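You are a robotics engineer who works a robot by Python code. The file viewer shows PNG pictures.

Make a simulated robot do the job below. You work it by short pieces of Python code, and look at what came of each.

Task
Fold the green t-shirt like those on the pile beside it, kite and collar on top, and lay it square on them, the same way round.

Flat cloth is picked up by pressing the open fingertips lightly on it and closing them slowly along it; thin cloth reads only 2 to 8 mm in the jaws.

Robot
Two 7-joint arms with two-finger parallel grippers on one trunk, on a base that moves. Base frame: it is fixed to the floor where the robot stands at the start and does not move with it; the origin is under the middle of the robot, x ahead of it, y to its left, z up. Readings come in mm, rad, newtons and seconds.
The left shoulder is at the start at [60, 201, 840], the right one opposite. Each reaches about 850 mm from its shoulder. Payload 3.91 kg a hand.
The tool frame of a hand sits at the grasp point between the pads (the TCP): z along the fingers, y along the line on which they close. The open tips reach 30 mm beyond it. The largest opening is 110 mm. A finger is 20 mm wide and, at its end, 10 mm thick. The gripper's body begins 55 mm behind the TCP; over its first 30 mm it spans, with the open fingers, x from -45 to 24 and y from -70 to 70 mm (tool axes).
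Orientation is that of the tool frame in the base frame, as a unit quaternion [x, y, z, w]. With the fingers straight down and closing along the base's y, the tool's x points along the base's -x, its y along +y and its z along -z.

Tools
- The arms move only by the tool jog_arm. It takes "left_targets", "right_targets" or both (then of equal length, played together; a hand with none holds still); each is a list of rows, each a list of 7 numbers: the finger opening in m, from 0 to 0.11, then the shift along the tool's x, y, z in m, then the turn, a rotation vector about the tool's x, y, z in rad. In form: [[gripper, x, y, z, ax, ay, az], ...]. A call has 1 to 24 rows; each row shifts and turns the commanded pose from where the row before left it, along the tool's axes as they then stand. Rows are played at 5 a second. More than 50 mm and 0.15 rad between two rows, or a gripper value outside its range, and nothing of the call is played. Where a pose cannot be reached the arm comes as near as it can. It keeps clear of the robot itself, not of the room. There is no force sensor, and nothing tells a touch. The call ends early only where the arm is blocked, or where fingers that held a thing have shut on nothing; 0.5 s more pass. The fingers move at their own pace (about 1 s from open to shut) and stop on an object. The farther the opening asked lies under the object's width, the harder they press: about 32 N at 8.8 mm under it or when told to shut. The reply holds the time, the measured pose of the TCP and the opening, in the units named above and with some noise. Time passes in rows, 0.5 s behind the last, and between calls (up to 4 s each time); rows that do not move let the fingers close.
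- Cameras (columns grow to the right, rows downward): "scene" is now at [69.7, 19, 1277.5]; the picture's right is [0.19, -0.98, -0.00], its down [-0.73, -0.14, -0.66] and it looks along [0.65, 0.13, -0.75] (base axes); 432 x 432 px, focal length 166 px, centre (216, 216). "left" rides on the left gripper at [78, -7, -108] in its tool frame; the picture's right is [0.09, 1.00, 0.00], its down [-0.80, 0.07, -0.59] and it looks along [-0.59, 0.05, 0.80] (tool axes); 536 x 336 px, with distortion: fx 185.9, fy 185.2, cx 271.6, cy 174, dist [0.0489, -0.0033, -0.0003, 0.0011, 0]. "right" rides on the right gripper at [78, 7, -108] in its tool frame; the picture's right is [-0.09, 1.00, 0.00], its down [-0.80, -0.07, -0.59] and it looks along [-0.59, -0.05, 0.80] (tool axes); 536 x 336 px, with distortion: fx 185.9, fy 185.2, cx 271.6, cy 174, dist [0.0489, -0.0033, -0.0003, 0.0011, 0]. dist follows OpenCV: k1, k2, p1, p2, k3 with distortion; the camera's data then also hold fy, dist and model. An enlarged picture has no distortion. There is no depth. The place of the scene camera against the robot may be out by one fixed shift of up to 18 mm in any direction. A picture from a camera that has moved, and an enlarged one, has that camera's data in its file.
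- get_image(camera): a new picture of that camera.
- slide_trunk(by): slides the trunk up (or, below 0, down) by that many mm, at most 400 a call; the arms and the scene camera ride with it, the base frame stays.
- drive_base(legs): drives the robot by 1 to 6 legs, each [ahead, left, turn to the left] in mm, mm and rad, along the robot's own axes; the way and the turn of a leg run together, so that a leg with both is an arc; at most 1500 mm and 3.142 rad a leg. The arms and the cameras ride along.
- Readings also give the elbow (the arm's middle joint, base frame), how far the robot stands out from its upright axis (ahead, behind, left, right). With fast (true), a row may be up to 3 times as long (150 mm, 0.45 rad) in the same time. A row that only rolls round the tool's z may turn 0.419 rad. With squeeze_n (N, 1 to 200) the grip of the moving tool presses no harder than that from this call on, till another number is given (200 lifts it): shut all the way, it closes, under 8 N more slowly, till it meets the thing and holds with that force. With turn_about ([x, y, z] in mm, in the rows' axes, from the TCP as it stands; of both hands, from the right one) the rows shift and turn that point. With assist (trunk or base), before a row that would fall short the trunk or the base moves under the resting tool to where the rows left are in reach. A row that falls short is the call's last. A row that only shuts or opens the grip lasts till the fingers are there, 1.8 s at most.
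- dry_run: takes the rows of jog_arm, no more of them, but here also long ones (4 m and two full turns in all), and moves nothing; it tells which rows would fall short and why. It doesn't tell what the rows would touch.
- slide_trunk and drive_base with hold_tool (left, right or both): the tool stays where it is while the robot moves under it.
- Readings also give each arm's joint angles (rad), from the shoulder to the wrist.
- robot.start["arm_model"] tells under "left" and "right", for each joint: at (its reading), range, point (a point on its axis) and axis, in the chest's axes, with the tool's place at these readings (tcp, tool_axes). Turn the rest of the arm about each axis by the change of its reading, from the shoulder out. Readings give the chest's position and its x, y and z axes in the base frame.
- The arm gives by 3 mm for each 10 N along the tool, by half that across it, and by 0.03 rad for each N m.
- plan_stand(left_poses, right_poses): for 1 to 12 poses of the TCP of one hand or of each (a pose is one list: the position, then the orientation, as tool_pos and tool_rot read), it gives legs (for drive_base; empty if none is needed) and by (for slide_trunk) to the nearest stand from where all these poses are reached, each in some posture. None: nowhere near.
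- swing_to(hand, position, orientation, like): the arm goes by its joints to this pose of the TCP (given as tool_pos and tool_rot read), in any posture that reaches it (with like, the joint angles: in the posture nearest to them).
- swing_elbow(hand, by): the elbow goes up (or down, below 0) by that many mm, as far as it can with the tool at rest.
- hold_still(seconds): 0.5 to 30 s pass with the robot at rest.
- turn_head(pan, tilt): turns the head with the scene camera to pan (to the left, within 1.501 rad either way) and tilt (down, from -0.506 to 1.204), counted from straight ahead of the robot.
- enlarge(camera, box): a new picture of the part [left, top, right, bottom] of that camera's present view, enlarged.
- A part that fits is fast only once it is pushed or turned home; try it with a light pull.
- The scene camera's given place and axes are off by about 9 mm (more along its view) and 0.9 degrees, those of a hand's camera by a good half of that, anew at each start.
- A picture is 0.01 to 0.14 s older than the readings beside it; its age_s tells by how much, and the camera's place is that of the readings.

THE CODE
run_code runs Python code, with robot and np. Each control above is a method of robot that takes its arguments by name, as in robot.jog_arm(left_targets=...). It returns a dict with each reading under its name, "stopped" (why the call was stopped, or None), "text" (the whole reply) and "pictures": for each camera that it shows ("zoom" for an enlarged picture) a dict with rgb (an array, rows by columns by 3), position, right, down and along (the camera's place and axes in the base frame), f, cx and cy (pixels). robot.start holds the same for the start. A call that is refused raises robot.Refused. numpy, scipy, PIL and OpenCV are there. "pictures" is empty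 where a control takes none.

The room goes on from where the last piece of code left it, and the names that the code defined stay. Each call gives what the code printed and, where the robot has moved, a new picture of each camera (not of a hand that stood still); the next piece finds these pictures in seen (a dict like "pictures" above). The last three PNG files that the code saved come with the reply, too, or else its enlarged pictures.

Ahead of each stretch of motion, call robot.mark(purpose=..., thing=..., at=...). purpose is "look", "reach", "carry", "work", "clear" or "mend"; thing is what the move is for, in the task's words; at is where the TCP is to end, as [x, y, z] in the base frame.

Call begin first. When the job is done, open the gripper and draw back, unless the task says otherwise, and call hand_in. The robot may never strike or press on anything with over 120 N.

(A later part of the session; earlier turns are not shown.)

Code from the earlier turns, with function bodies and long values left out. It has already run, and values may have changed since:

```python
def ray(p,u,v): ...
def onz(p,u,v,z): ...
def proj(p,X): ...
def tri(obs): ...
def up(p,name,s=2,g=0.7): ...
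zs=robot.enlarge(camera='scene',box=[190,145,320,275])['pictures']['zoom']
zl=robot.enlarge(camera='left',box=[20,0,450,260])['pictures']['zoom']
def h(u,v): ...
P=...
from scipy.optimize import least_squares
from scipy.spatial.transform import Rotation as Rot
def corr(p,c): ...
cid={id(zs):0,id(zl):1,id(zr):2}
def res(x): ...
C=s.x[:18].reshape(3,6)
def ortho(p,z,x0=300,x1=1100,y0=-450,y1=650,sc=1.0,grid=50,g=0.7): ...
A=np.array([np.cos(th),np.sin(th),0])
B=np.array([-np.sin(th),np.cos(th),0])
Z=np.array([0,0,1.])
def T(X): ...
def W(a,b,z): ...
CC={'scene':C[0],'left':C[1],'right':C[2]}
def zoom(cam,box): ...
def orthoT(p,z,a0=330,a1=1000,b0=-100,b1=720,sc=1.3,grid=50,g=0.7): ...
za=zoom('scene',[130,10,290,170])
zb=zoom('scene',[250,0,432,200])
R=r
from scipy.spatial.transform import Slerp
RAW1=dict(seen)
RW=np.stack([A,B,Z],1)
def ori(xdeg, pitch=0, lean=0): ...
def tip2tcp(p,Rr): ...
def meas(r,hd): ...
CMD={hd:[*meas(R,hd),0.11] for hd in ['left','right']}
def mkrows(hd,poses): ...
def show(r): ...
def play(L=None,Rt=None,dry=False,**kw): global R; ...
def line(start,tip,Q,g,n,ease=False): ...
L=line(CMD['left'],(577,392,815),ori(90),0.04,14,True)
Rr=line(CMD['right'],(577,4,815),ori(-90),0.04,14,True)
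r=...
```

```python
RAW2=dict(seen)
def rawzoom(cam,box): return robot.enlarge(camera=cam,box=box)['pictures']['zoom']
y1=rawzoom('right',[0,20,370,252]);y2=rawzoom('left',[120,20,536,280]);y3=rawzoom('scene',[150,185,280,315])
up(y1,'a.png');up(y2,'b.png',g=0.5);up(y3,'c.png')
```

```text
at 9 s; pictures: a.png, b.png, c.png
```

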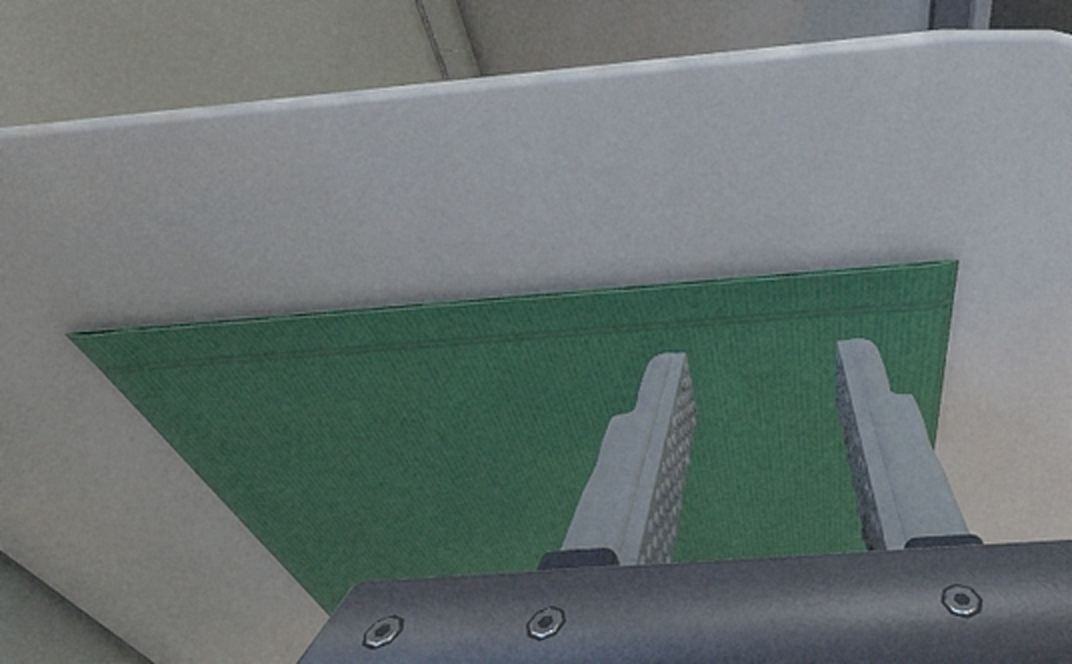

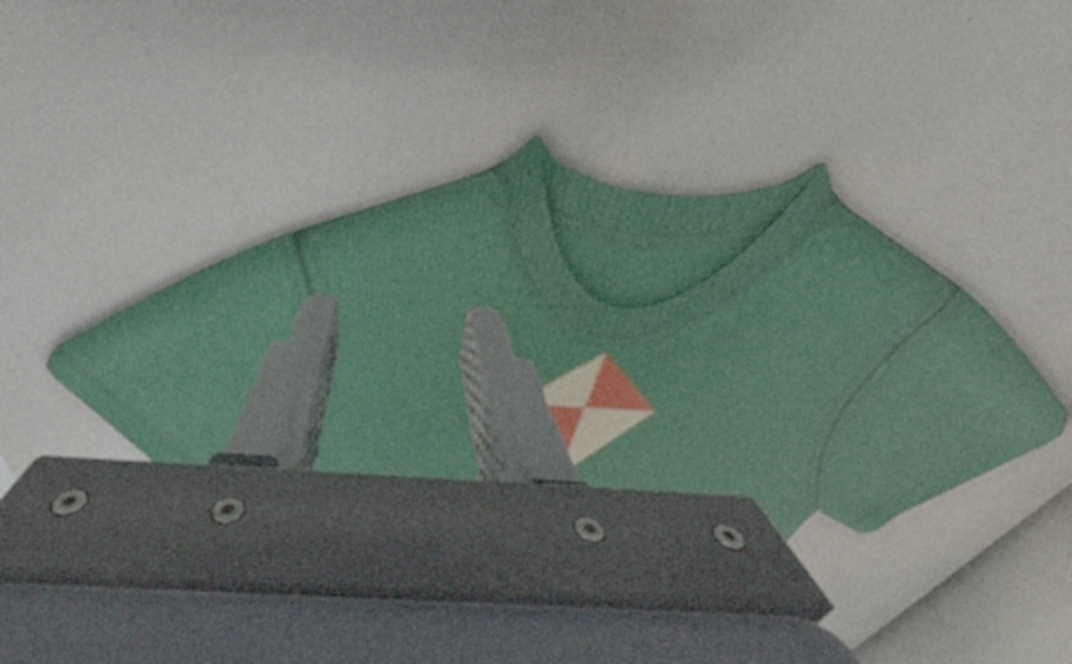

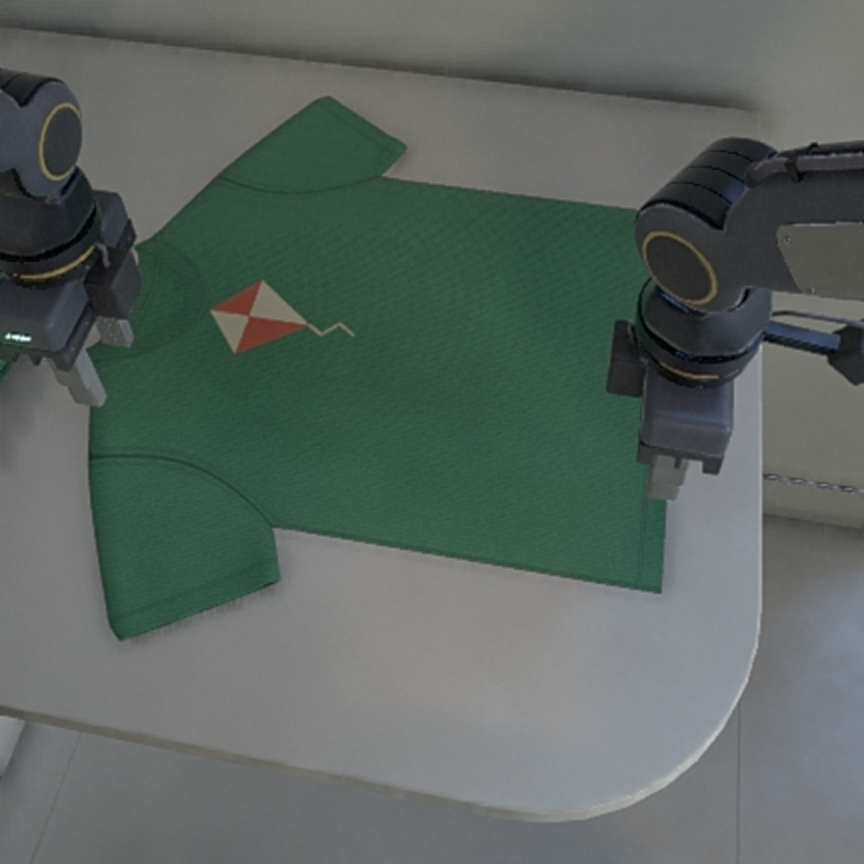

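```python
def o(c,p,u,v,half=True,s=0.8): return (c,p,*(h(u,v) if half else (u,v)),s)
OB={k:[o(cid[id(p)],p,u,v) for p,u,v in v_] for k,v_ in P.items()}
OB['hem_near']+=[o(2,y1,958,261),o(0,y3,661,592),o(2,RAW1['right'],343.5,62,False)]
OB['hem_far']+=[o(2,y1,66,335),o(2,RAW1['right'],327,192,False),o(1,RAW1['left'],167,167,False,3)]
OB['pit_near']+=[o(0,y3,273,526),o(2,RAW1['right'],503.5,41,False)]
OB['slv_low']+=[o(0,y3,280,580)]
OB['slv_top']+=[o(0,y3,120,639),o(1,y2,48,364,s=2)]
OB['neck_near']+=[o(1,y2,538,135),o(1,RAW1['left'],386,78,False)]
OB['sh_near']+=[o(1,y2,295,232),o(0,y3,89,457)]
OB['kite']+=[o(1,y2,584,407),o(0,y3,249,317),o(1,RAW1['left'],316,103,False),o(2,RAW1['right'],487,129,False)]
OB['neck_far']=[o(1,y2,825,163),o(0,zs,153,185),o(1,zl,596,503),o(1,RAW1['left'],363,134,False)]
OB['pit_far']=[o(1,y2,818,512),o(0,zs,425,173),o(0,y3,383,177)]
OB['kite_top']=[o(1,y2,606,353),o(0,zs,217,249),o(0,y3,211,311),o(1,zl,536,442)]
OB['kite_far']=[o(1,y2,655,411),o(0,zs,275,235),o(0,y3,261,281),o(1,zl,496,461)]
nm=list(OB)
def res(x):
    C=x[:18].reshape(3,6);z=x[18];pts=x[19:].reshape(-1,3);r=[]
    for i,k in enumerate(nm):
        for c,p,u,v,s in OB[k]:
            r+=list((proj(corr(p,C[c]),[*pts[i,:2],z+pts[i,2]])[0]-[u,v])/s)
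        r.append(pts[i,2]/1.5)
    r+=list(C[0]/[8,8,10,.01,.01,.01])+list(C[1]/[3,3,4,.005,.005,.005])+list(C[2]/[3,3,4,.005,.005,.005])
    return np.array(r)
x0=np.r_[C.ravel(),766,np.array([[*onz(OB[k][0][1],*OB[k][0][2:4],766)[:2],0] for k in nm]).ravel()]
s=least_squares(res,x0,x_scale='jac',loss='soft_l1');C=s.x[:18].reshape(3,6)
print(s.cost,len(s.fun),s.x[18],np.sqrt(np.linalg.inv(s.jac.T@s.jac)[18,18]));print(C[:,:3],C[:,3:]*1000)
for k,q in zip(nm,s.x[19:].reshape(-1,3)):print(k,T(q))
CC={'scene':C[0],'left':C[1],'right':C[2]}
for hd,y in [('left',y2),('right',y1)]:
    p,Q=meas(R,hd)
    print(hd,[2*proj(corr(y,CC[hd]),p+Q.apply([xx,yy,30]))[0] for xx in (10,-10) for yy in (-20,20)])
```

```text
22.319026083289593 144 764.8968893232793 2.9989842894742633
[[-10.5  -9.3   5.8]
 [  2.1   1.6  -0.3]
 [ -0.5  -3.9  -0.5]] [[ -2.5 -15.5  15.7]
 [ -4.1   5.3   0.9]
 [-14.2   3.1   0.6]]
hem_near [508.1  -7.4   0.5]
hem_far [838.5  -7.6   0.7]
pit_near [506.8 255.5  -0. ]
slv_low [471.2 239.6  -0.1]
slv_top [414.6 329.9   0.1]
neck_near [620.4 442.2  -1.5]
sh_near [532.8 400.4  -0.4]
kite [672.8 324.4   0.8]
neck_far [727.2 442.4  -0.6]
pit_far [841.5 253.9  -1.3]
kite_top [673.2 356.6   0.5]
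kite_far [709.1 325.4   0.8]
left [array([341.6, 287.8]), array([469.2, 298.1]), array([341.2, 343.1]), array([459.6, 351.8])]
right [array([690.8, 350.3]), array([833.2, 338.7]), array([702. , 408.8]), array([834. , 398.8])]
at 9 s; pictures: none, as the robot has not moved
```

```python
ZT=765
print(T(onz(corr(y1,CC['right']),*h(958,261),ZT)),T(onz(corr(y1,CC['right']),*h(66,335),ZT)))
for uv in [(538,135),(825,163),(295,232),(490,172),(400,199),(584,407)]: print(T(onz(corr(y2,CC['left']),*h(*uv),ZT)))
L=line(CMD['left'],(581,400,772),ori(90),0.04,3)
L+=line(L[-1],(581,400,761),ori(90),0.04,3)
Rr=line(CMD['right'],(581,6,772),ori(-90),0.04,3)
Rr+=line(Rr[-1],(581,6,761),ori(-90),0.04,3)
r=play(L,Rr)
```

```text
[508.   -6.9 765. ] [839.5  -7.4 765. ]
[619.9 442.6 765. ]
[726.5 442.6 765. ]
[532.9 400.7 765. ]
[605.3 429.1 765. ]
[573.1 416.7 765. ]
[673.2 323.8 765. ]
stopped: None t 11.0
left tip [580.3 400.2 762.4] err [-0.8  0.3  1.4] rot err [-1.6 -1.2  2.1] open 39.2 elbow [ 379.6  414.3 1240. ] [0.471, 0.726, 0.093, 1.684, -0.627, 0.686, -1.499]
right tip [580.    5.8 762.4] err [-1.  -0.   1.4] rot err [ 0.9  5.6 -2.3] open 40.0 elbow [ 463.2 -180.9 1221. ] [-0.188, 1.023, 0.248, 1.67, -0.833, 0.778, -0.545]
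at 11 s; pictures: scene, right, left
```

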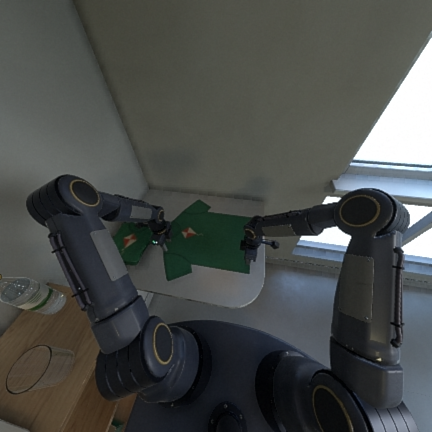

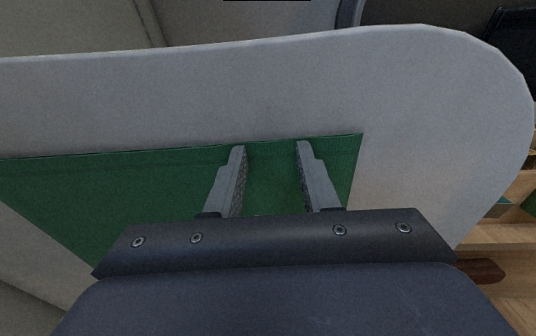

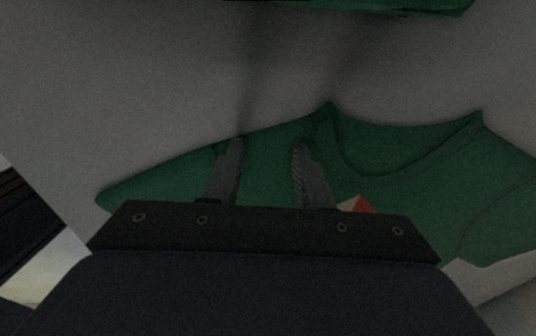

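```python
w1=zoom('right',[210,105,380,210]);w2=zoom('left',[190,85,360,190]);w3=zoom('scene',[225,225,285,285])
up(w1,'a.png');up(w2,'b.png',g=0.5);up(w3,'c.png')
for i in range(3):
    r=robot.get_image(camera='right');print(r.get('left_tool_pos'),r.get('right_tool_pos'))
```

```text
None None
None None
None None
at 11 s; pictures: a.png, b.png, c.png
```

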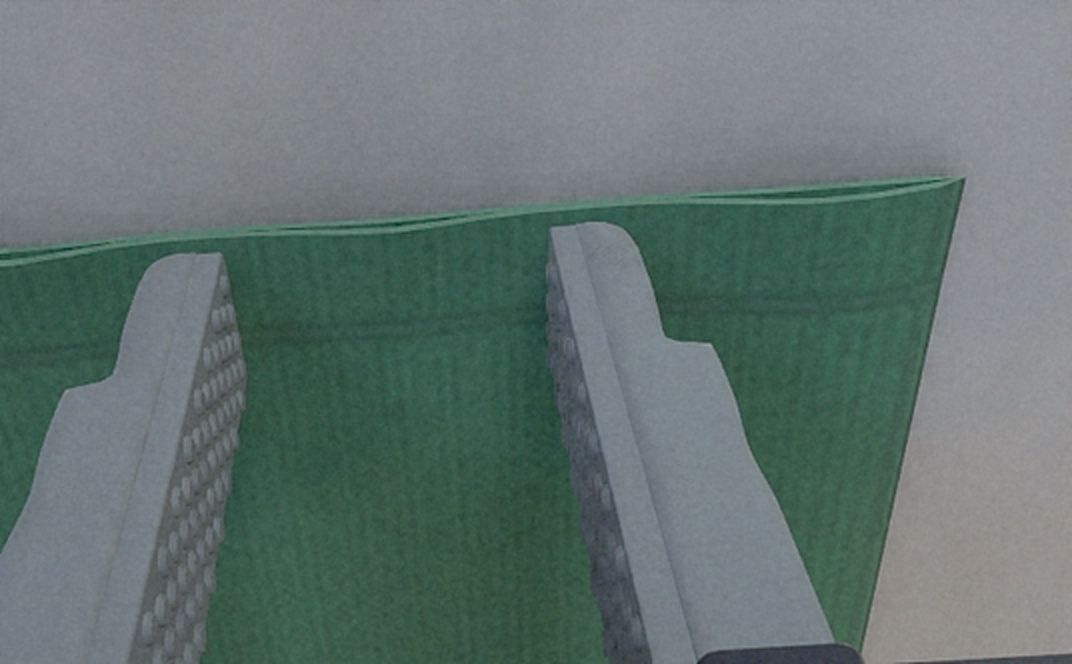

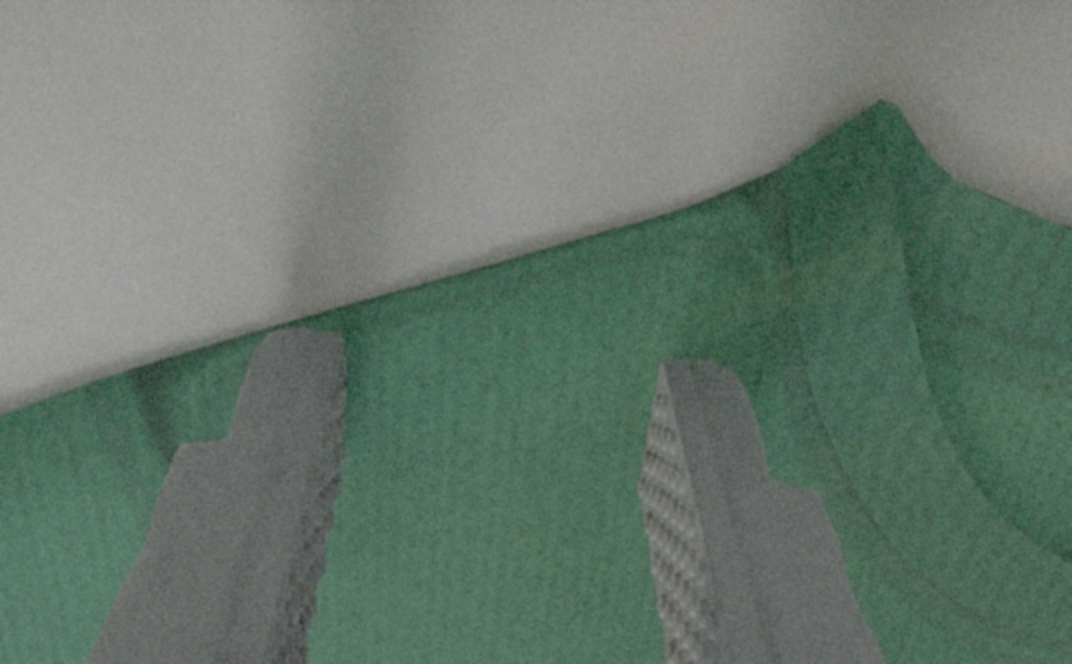

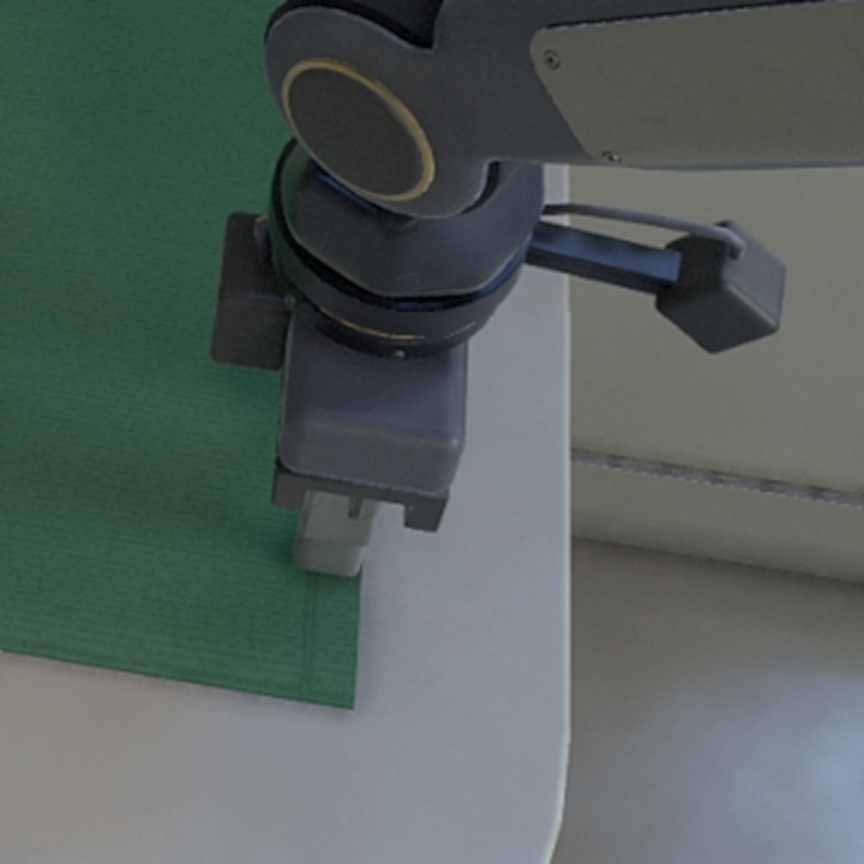

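```python
robot.mark(purpose='work',thing='green t-shirt, pinch the near fold line',at=list(map(float,W(581,400,790))))
gs=[0.04,0.035,0.030,0.025,0.020,0.015,0.010,0.005,0,0,0]
def at(tip,Q,g): return (tip2tcp(tip,Q),Q,g)
L=[at((581,400,759.5),ori(90),g) for g in gs]
Rr=[at((581,6,760),ori(-90),g) for g in gs]
r=play(L,Rr)
w1=zoom('right',[190,95,380,215]);w2=zoom('left',[170,85,380,215]);w3=zoom('scene',[150,185,280,315])
up(w1,'a.png');up(w2,'b.png',g=0.5);up(w3,'c.png')
```

```text
stopped: None t 19.5
left tip [580.9 400.4 762.4] err [-0.1  0.6  2.9] rot err [-0.9 -5.6  3.3] open 3.7 elbow [ 380.2  415.5 1239. ] [0.476, 0.73, 0.098, 1.677, -0.621, 0.693, -1.508]
right tip [580.3   5.6 762. ] err [-0.6 -0.4  2. ] rot err [-2.8  0.4  0.5] open 5.5 elbow [ 464.4 -181.6 1220. ] [-0.182, 1.026, 0.251, 1.665, -0.827, 0.782, -0.552]
at 20 s; pictures: scene, right, left, a.png, b.png, c.png
```

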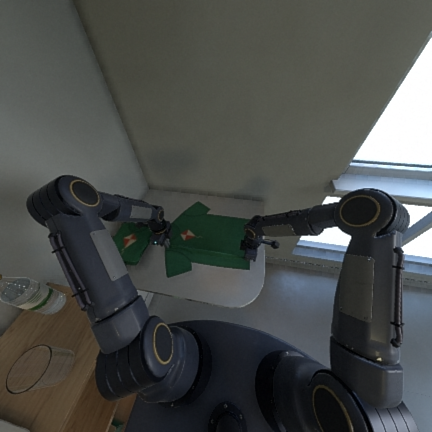

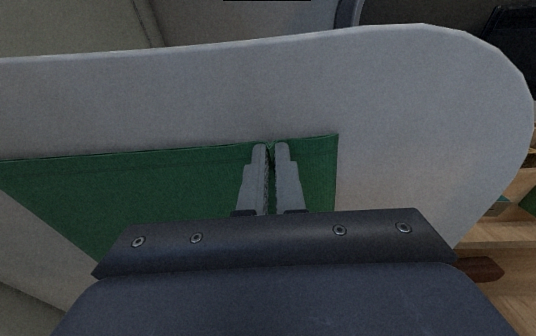

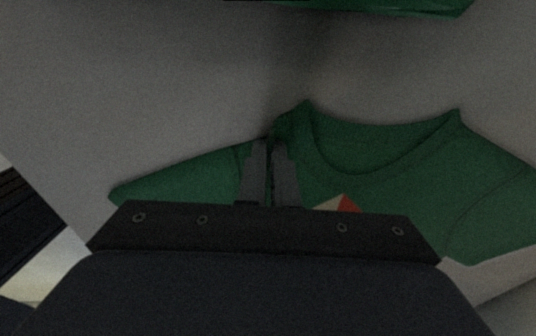

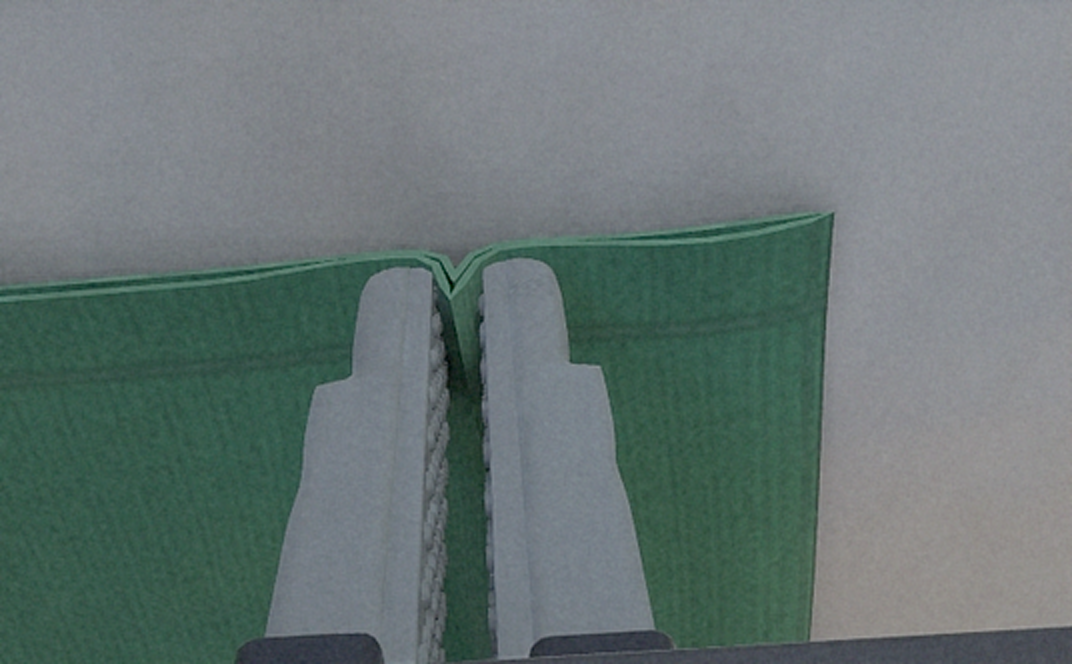

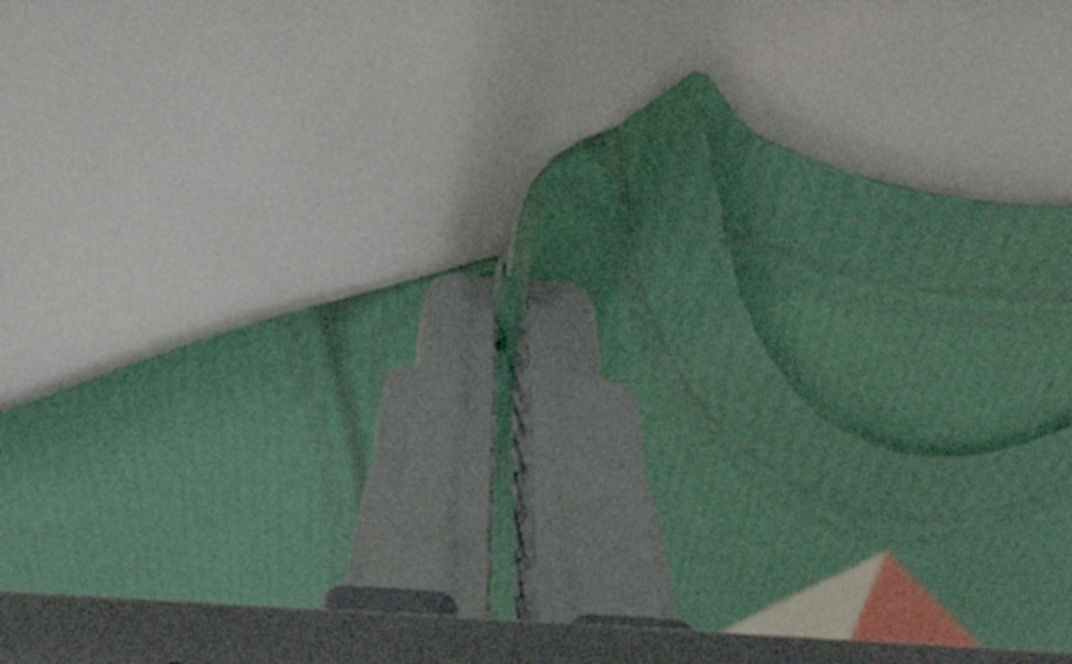

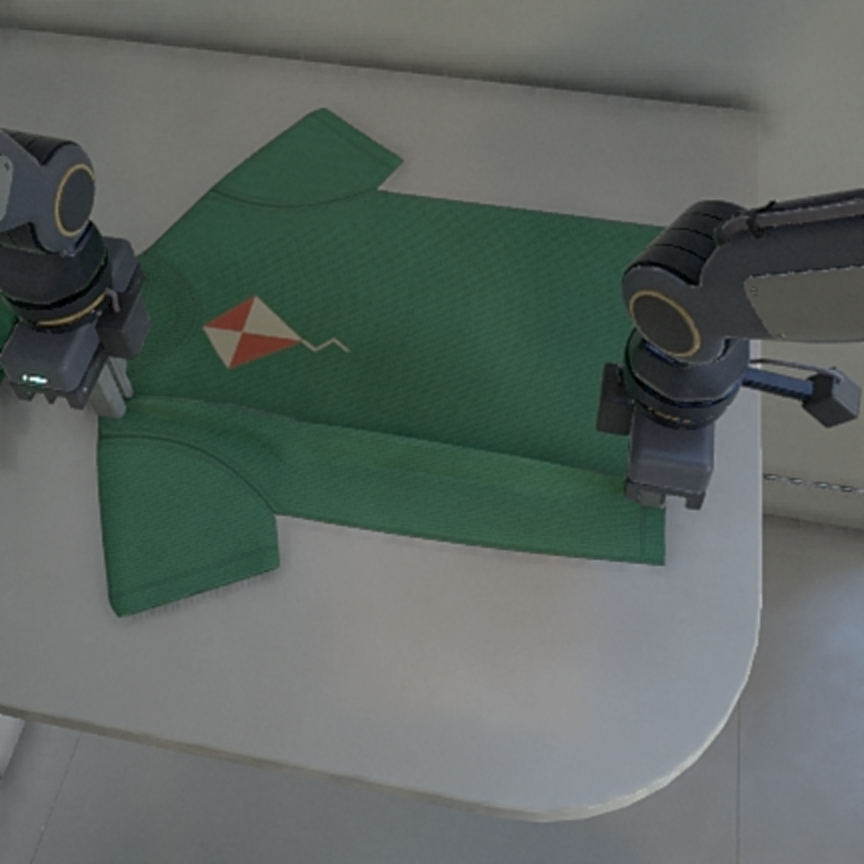

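```python
from scipy.interpolate import CubicSpline, PchipInterpolator
def tilt(xdeg,t):
    # fingers tipped by t degrees towards +a (tips point away from the robot for t>0)
    return Rot.from_rotvec(-B*np.radians(t))*ori(xdeg)
print(T(tilt(90,30).apply([0,0,100])))
def both(path,bL,bR,g=0):
    bL=np.broadcast_to(bL,len(path));bR=np.broadcast_to(bR,len(path));g=np.broadcast_to(g,len(path))
    return [at((a,bl,z),tilt(90,t),gg) for (a,z,t),bl,gg in zip(path,bL,g)],[at((a,br,z),tilt(-90,t),gg) for (a,z,t),br,gg in zip(path,bR,g)]
def curve(keys,n,ease=True):
    K=np.array(keys,float);d=np.r_[0,np.cumsum(np.linalg.norm(np.diff(K[:,:2],axis=0),axis=1))];f=PchipInterpolator(d/d[-1],K)
    s=np.arange(1,n+1)/n
    if ease:s=0.5*s+0.5*(0.5-0.5*np.cos(np.pi*s))
    return f(s)
path=curve([(581,760,0),(586,800,0),(612,870,0),(655,932,0)],12)
L,Rr=both(path,np.linspace(400,402,12),np.linspace(6,4,12))
robot.mark(purpose='work',thing='green t-shirt, fold the near side under',at=list(map(float,W(655,402,962))))
r=play(L,Rr)
w3=zoom('scene',[140,160,300,320]);up(w3,'c.png');up(seen['right'] if False else r['pictures']['right'],'a.png') if r['pictures'] else None
```

```text
[ 50.    0.  -86.6]
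stopped: None t 22.3
left tip [654.6 402.8 933.5] err [-0.5  0.7  1.5] rot err [-2.4  3.2  3.3] open 3.7 elbow [ 357.6  390.7 1277. ] [0.361, 0.597, 0.201, 1.3, -0.492, 1.216, -1.607]
right tip [654.3   4.4 933. ] err [-0.5  0.4  1. ] rot err [-6.  -1.9 -2.3] open 5.5 elbow [ 433.7 -200.6 1259. ] [-0.187, 0.869, 0.405, 1.286, -0.641, 1.281, -0.822]
at 23 s; pictures: scene, right, left, c.png
```

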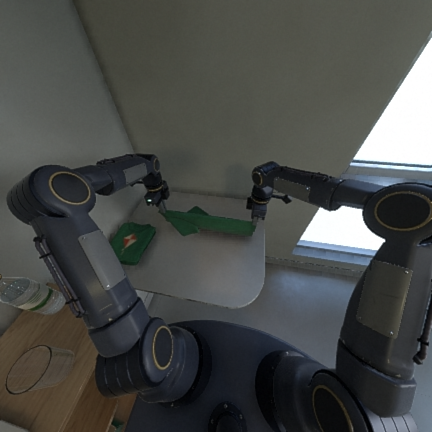

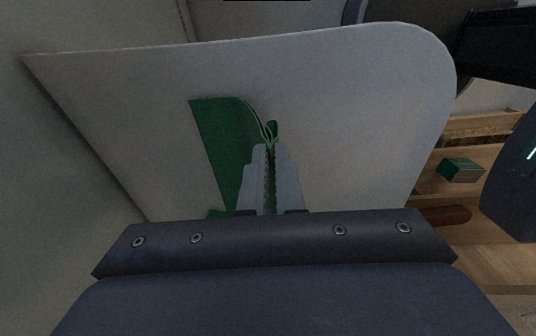

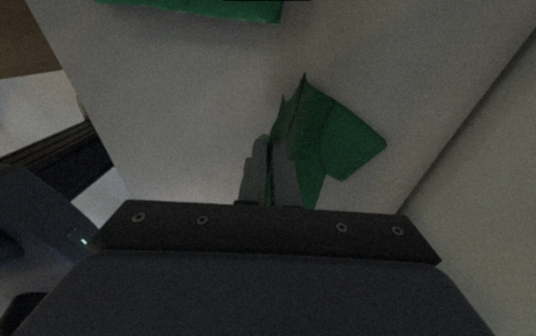

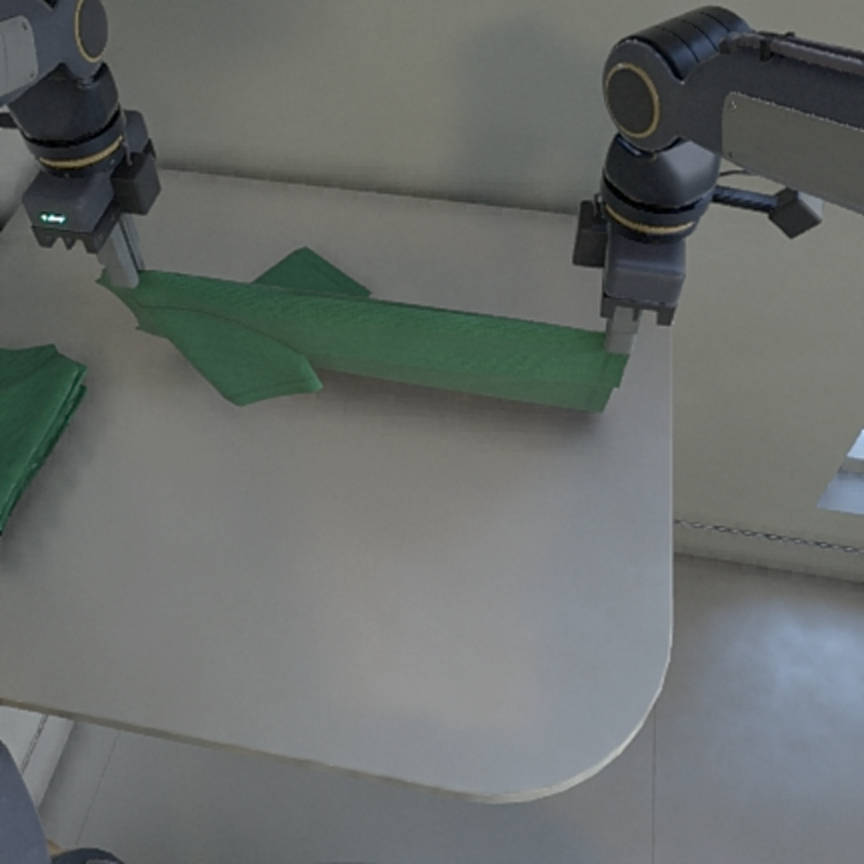

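```python
def onb(p,u,v,b):
    o_,d=ray(p,u,v);t=(b-o_@B)/(d@B);return T(o_+t*d)
def ona(p,u,v,a):
    o_,d=ray(p,u,v);t=(a-o_@A)/(d@A);return T(o_+t*d)
for b in (320,330,340):print('tip',onb(w3,*h(240,405),b))
for b in (230,240,250):print('low',onb(w3,*h(322,388),b))
w1=zoom('right',[170,70,360,220]);w2=zoom('left',[200,50,420,215])
up(w1,'a.png');up(w2,'b.png',g=0.5)
print(T(onz(w3,*h(303,247),765)),T(onz(w3,*h(603,411),770)))
```

```text
tip [630.2 320.  806.7]
tip [646.9 330.  780.6]
tip [663.7 340.  754.5]
low [609.6 230.  882.2]
low [634.2 240.  846.6]
low [658.8 250.  811. ]
[876.1 333.8 765. ] [707.7  -7.4 770. ]
at 23 s; pictures: a.png, b.png
```

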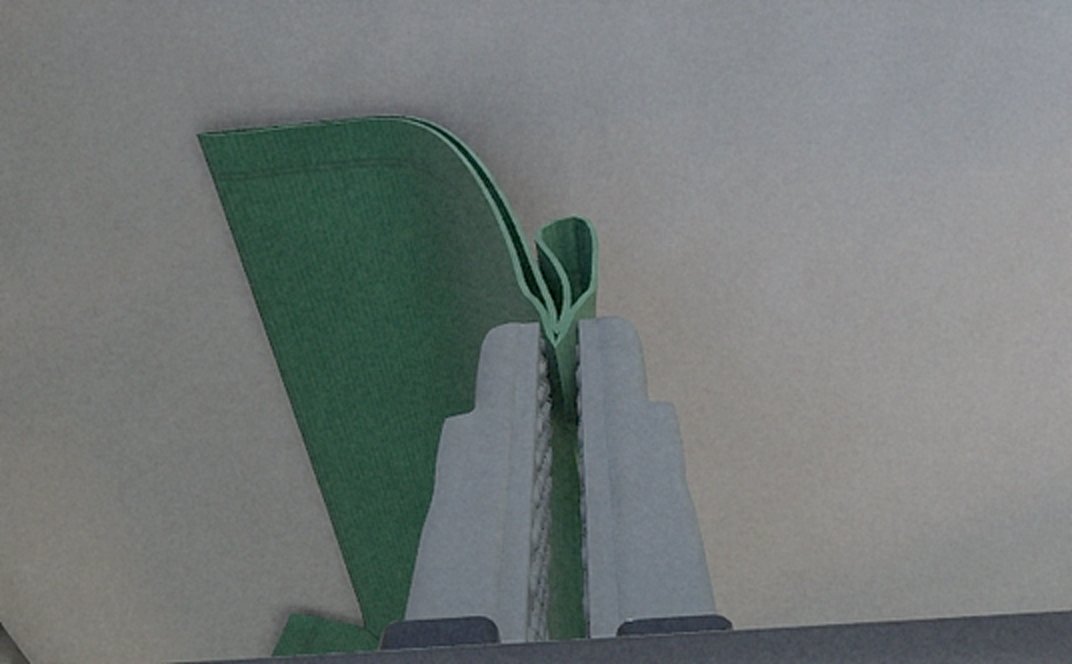

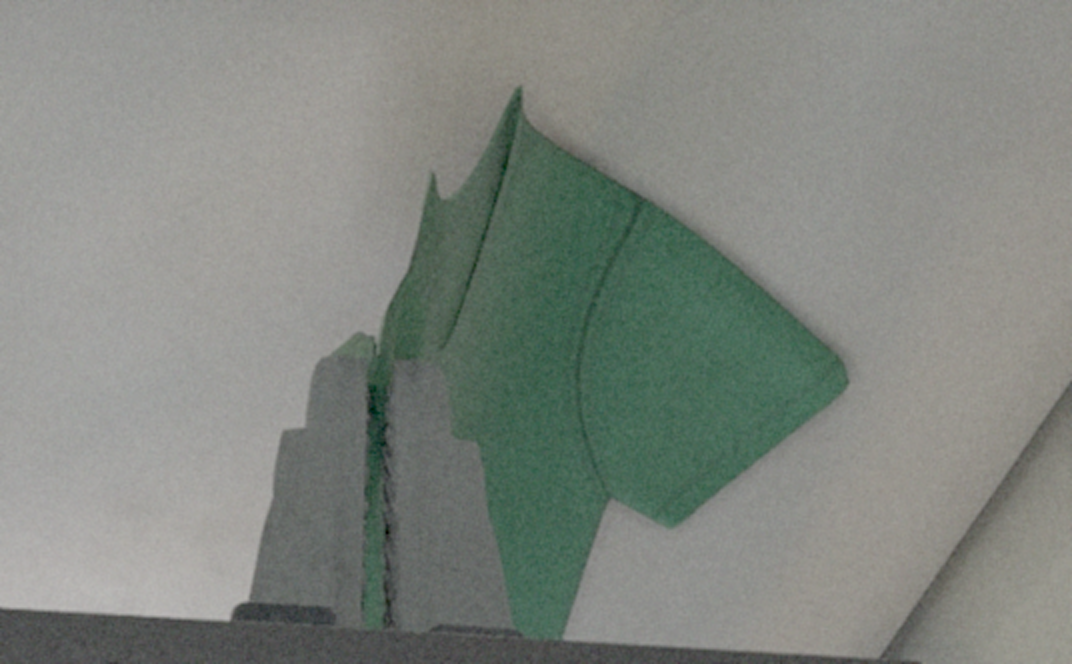

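```python
path=curve([(655,932,0),(622,912,7),(588,880,15),(562,845,22),(534,807,30),(500,775,36)],20)
L,Rr=both(path,402,4)
print(path)
if play(L,Rr,dry=True):
    robot.mark(purpose='work',thing='green t-shirt, fold the near side under',at=list(map(float,L[-1][0])))
    r=play(L[:12],Rr[:12])
    w3=zoom('scene',[140,170,300,330]);up(w3,'c.png')
    w1=zoom('right',[130,70,380,220]);w2=zoom('left',[170,50,440,215])
    up(w1,'a.png');up(w2,'b.png',g=0.5)
```

```text
[[649.3 929.1   1.2]
 [642.6 925.5   2.6]
 [634.9 920.9   4.2]
 [626.5 915.3   6. ]
 [617.6 908.6   8. ]
 [608.3 900.7  10.1]
 [598.8 891.6  12.3]
 [589.5 881.7  14.6]
 [580.6 870.9  16.9]
 [572.2 859.3  19.2]
 [563.9 847.6  21.5]
 [555.7 836.1  23.9]
 [547.8 824.9  26.3]
 [540.1 814.4  28.5]
 [532.3 805.1  30.4]
 [524.7 797.   31.9]
 [517.4 789.9  33.3]
 [510.8 783.9  34.4]
 [504.9 779.   35.3]
 [500.  775.   36. ]]
dry: every row is in reach
stopped: None t 25.9
left tip [554.6 402.  836.9] err [-0.9  0.   0.8] rot err [3.  0.9 1.5] open 3.3 elbow [ 281.9  401.5 1311. ] [0.571, 0.367, 0.08, 2.093, -0.628, 0.185, -1.56]
right tip [554.4   3.4 836.8] err [-1.2 -0.6  0.7] rot err [-2.6  1.8  0.9] open 5.5 elbow [ 380.1 -156.6 1309. ] [-0.49, 0.733, 0.066, 2.086, -1.393, 0.55, 0.194]
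at 26 s; pictures: scene, right, left, c.png, a.png, b.png
```

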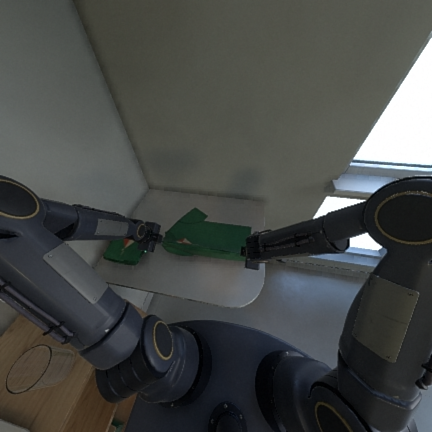

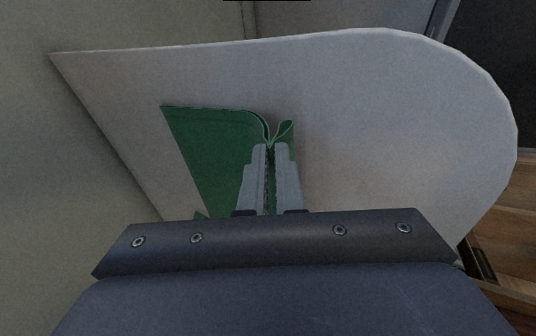

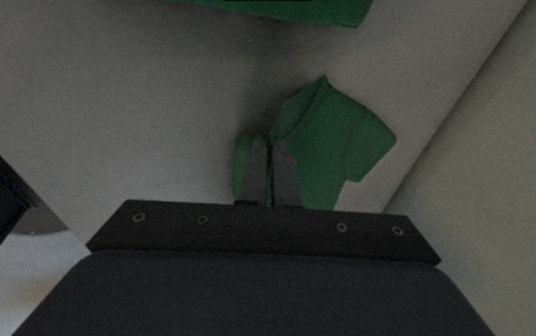

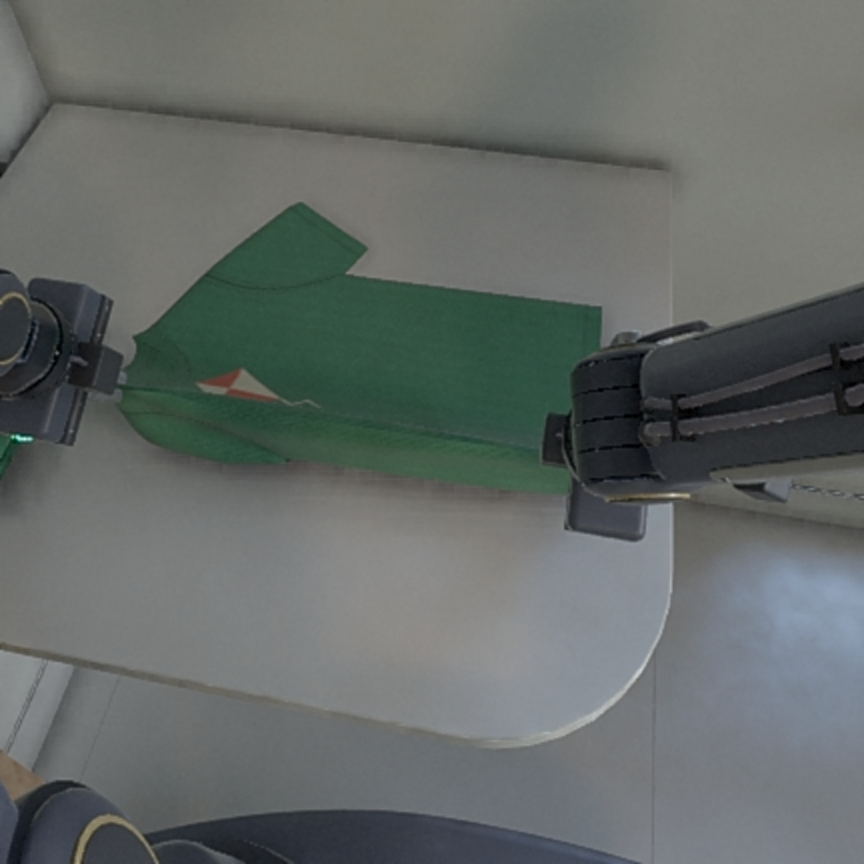

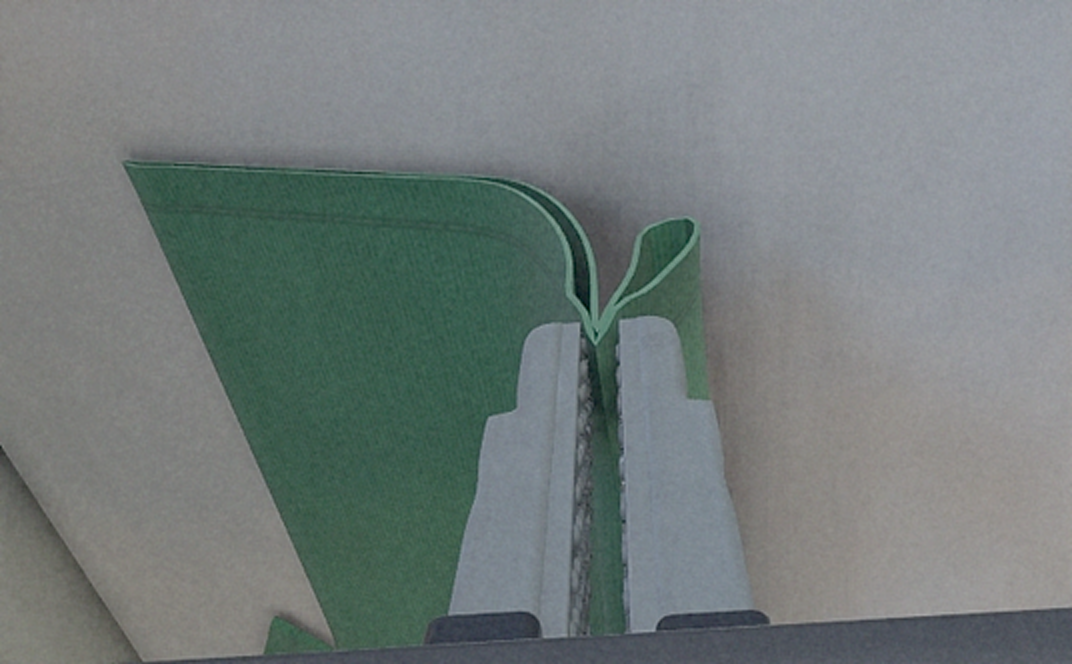

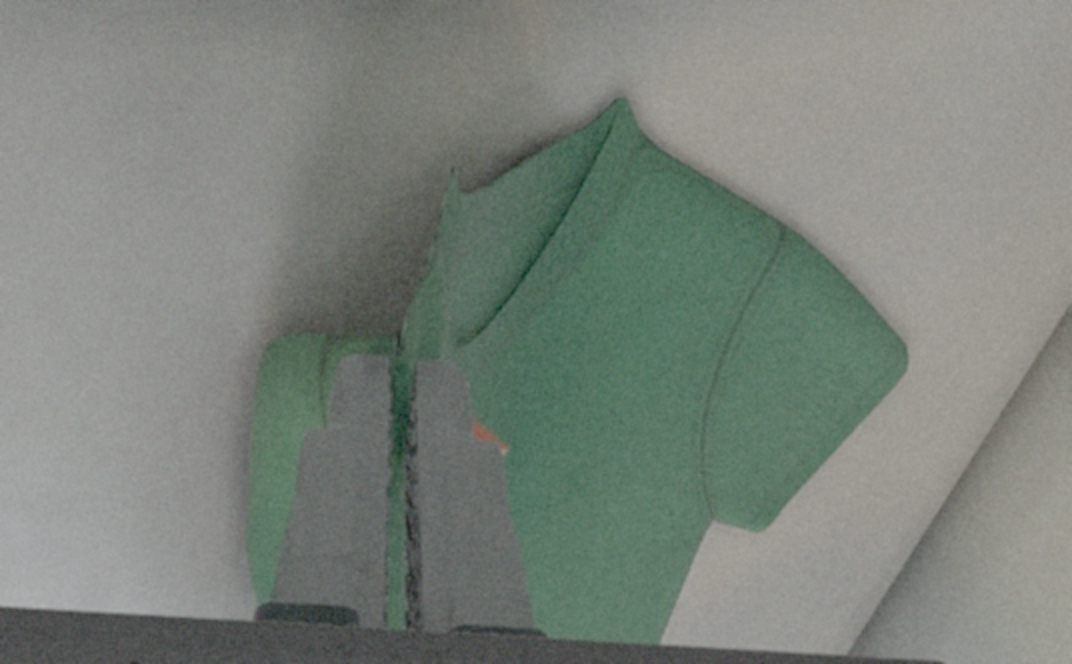

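```python
path=curve([(555.7,836,24),(542,818,28),(522,803,32),(503,788,35),(488,774,37)],9,ease=False)
L,Rr=both(path,402,4)
if play(L,Rr,dry=True):
    robot.mark(purpose='work',thing='green t-shirt, fold the near side under',at=list(map(float,L[-1][0])))
    r=play(L,Rr)
    w3=zoom('scene',[140,170,300,330]);up(w3,'c.png')
    w1=zoom('right',[130,70,380,220]);w2=zoom('left',[170,50,440,215])
    up(w1,'a.png');up(w2,'b.png',g=0.5)
```

```text
dry: every row is in reach
stopped: None t 28.6
left tip [487.1 402.5 775.4] err [-1.   0.5  1.3] rot err [-0.9 -2.6 -1.8] open 3.3 elbow [ 321.   427.4 1274. ] [0.628, 0.541, -0.246, 2.365, -0.719, -0.578, -1.716]
right tip [487.    3.9 775.5] err [-1.1 -0.2  1.4] rot err [ 1.6 -1.6 -0.4] open 5.5 elbow [ 418.   -73.5 1257. ] [-0.613, 1.035, 0.084, 2.358, -2.218, 0.92, 1.265]
at 29 s; pictures: scene, right, left, c.png, a.png, b.png
```

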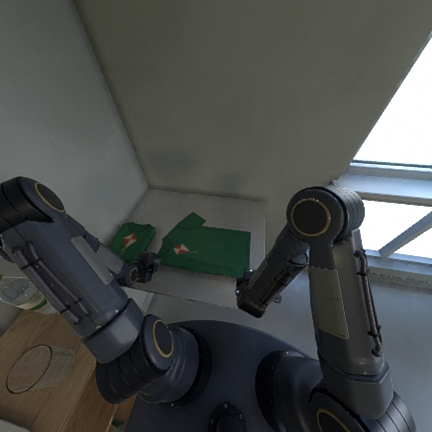

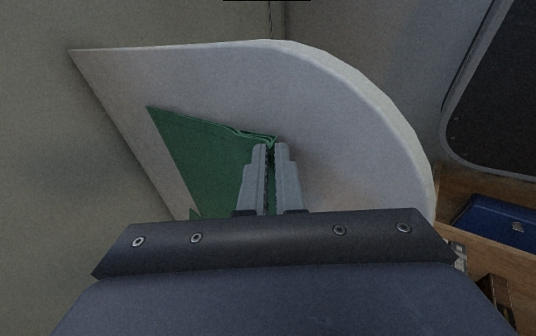

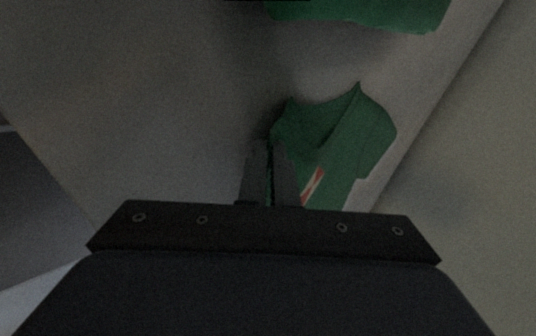

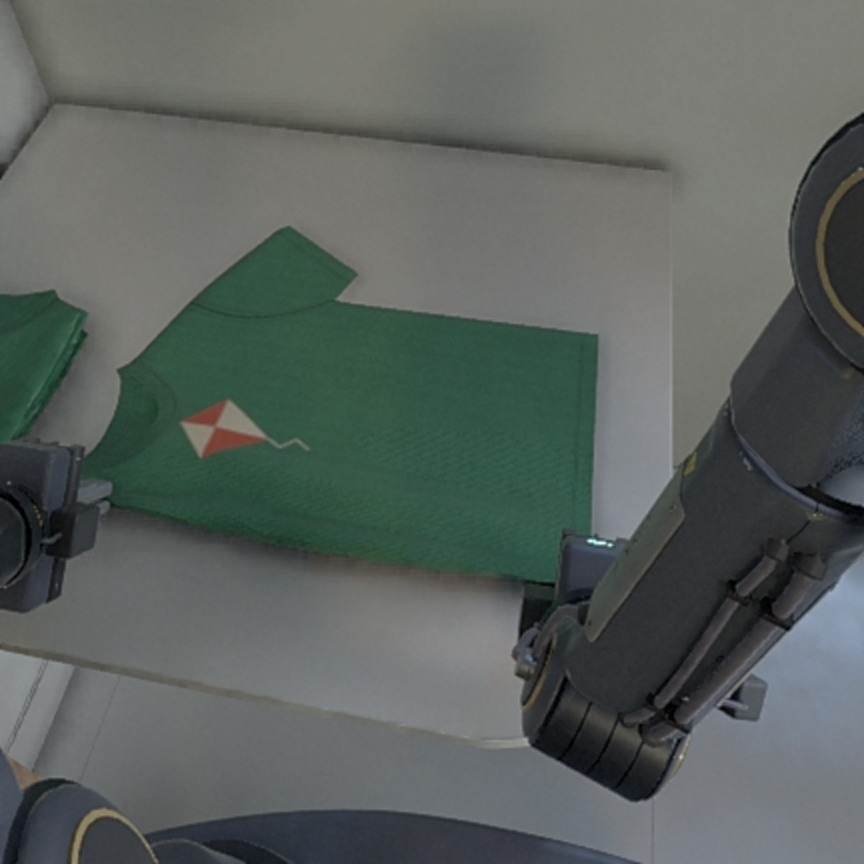

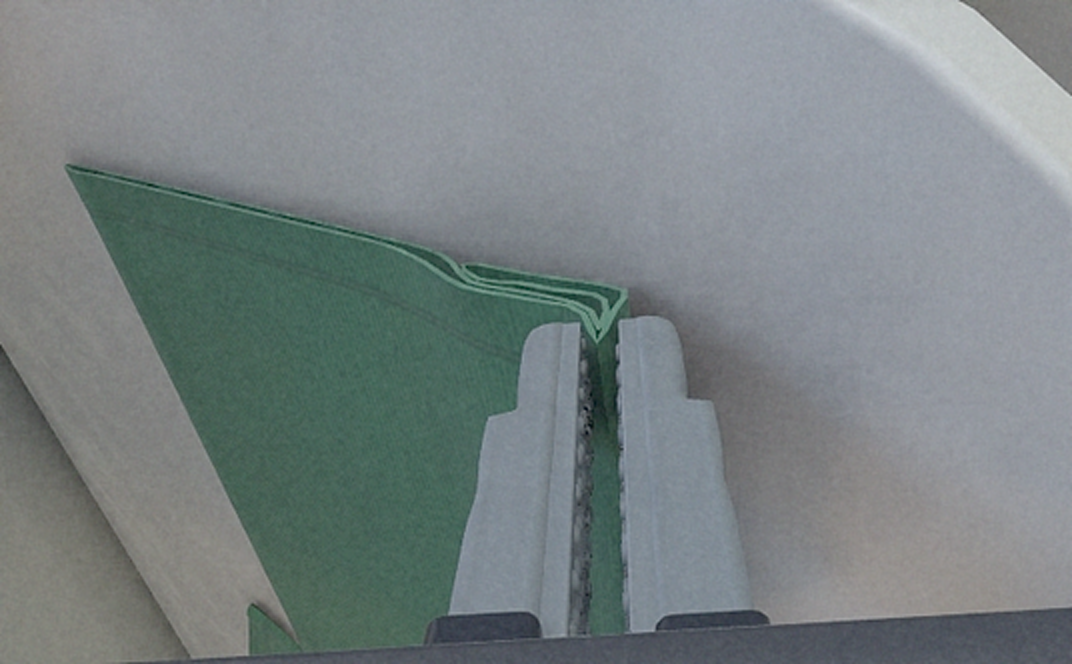

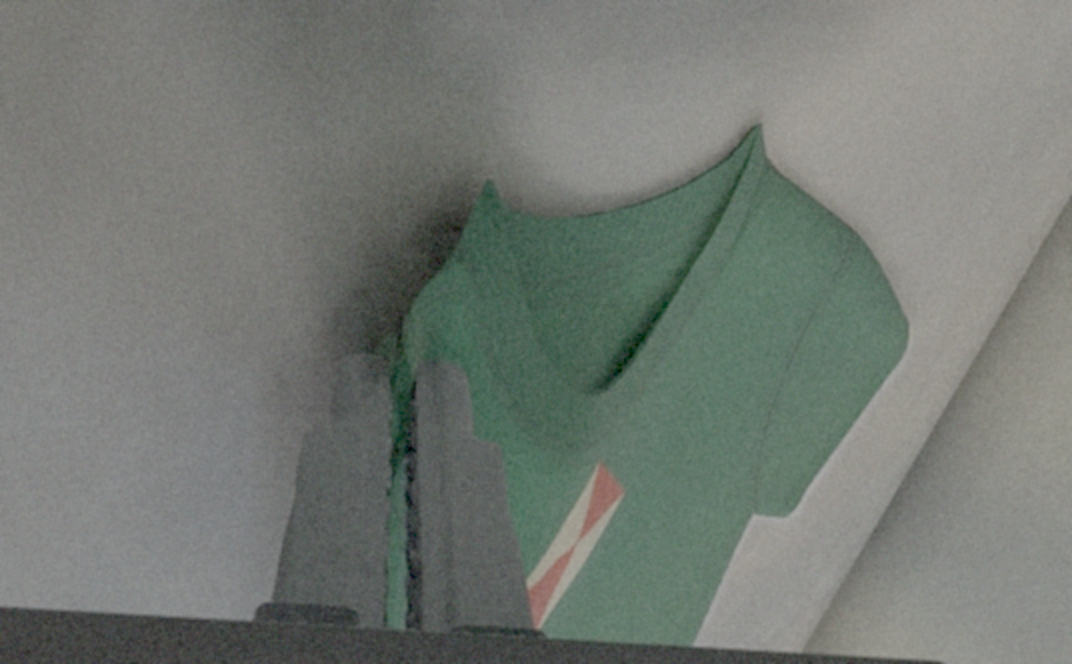

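```python
for n,uv in {'hem_far':(598,335),'pit_far':(335,301),'neck_far':(118,370),'slvtip':(289,226),'kite':(215,428)}.items(): print(n,T(onz(w3,*h(*uv),765)))
print('ref kite',T(onz(corr(y3,CC['scene']),*h(249,317),765)),'pit',T(onz(corr(y3,CC['scene']),*h(383,177),765)))
path=[(488,774,37),(488,774,37),(487,775,37),(477,784,37),(467,801,35),(470,826,30),(492,848,23),(530,856,15),(572,851,8),(612,838,3),(640,822,0),(652,810,0)]
g=[0.014,0.02,0.02,0.022,0.026,0.03,0.035,0.04,0.04,0.04,0.04,0.04]
L,Rr=both(path,402,np.linspace(4,6,12),g)
if play(L,Rr,dry=True):
    robot.mark(purpose='clear',thing='green t-shirt, near fold',at=list(map(float,L[5][0])))
    r=play(L[:6],Rr[:6])
    robot.mark(purpose='reach',thing='green t-shirt, far fold line',at=list(map(float,W(660,402,792))))
    r=play(L[6:],Rr[6:])
    w3=zoom('scene',[140,170,300,330]);up(w3,'c.png')
    w1=zoom('right',[110,40,460,240]);w2=zoom('left',[110,40,460,240])
    up(w1,'a.png');up(w2,'b.png',g=0.5)
```

```text
hem_far [736.   -1.6 765. ]
pit_far [732.1 260.7 765. ]
neck_far [614.7 444.5 765. ]
slvtip [824.1 335.6 765. ]
kite [571.3 332.  765. ]
ref kite [673.6 324.6 765. ] pit [840.  253.6 765. ]
dry: every row is in reach
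stopped: None t 40.3
left tip [469.6 402.6 826.7] err [-0.5  0.5  0.6] rot err [-3.1  1.9  1.7] open 30.3 elbow [ 250.1  392.6 1326. ] [0.644, 0.26, -0.127, 2.389, -0.934, -0.202, -1.447]
right tip [469.1   4.3 826.5] err [-0.9 -0.6  0.5] rot err [ 0.2  0.4 -2.2] open 30.3 elbow [ 365.  -121.5 1316. ] [-0.656, 0.759, 0.112, 2.377, -1.834, 0.693, 0.895]
stopped: None t 42.5
left tip [651.2 403.1 810.4] err [-0.7  1.1  0.4] rot err [ 5.6 -0.9 -2.3] open 40.3 elbow [ 379.7  454.1 1195. ] [0.66, 0.843, 0.564, 1.391, -0.878, 1.079, -1.379]
right tip [651.1   5.5 810.1] err [-0.9 -0.6  0.1] rot err [-0.4 -2.8  3.3] open 40.3 elbow [ 470.2 -193.4 1209. ] [-0.129, 1.045, 0.353, 1.388, -0.766, 1.019, -0.731]
at 42 s; pictures: scene, right, left, c.png, a.png, b.png
```

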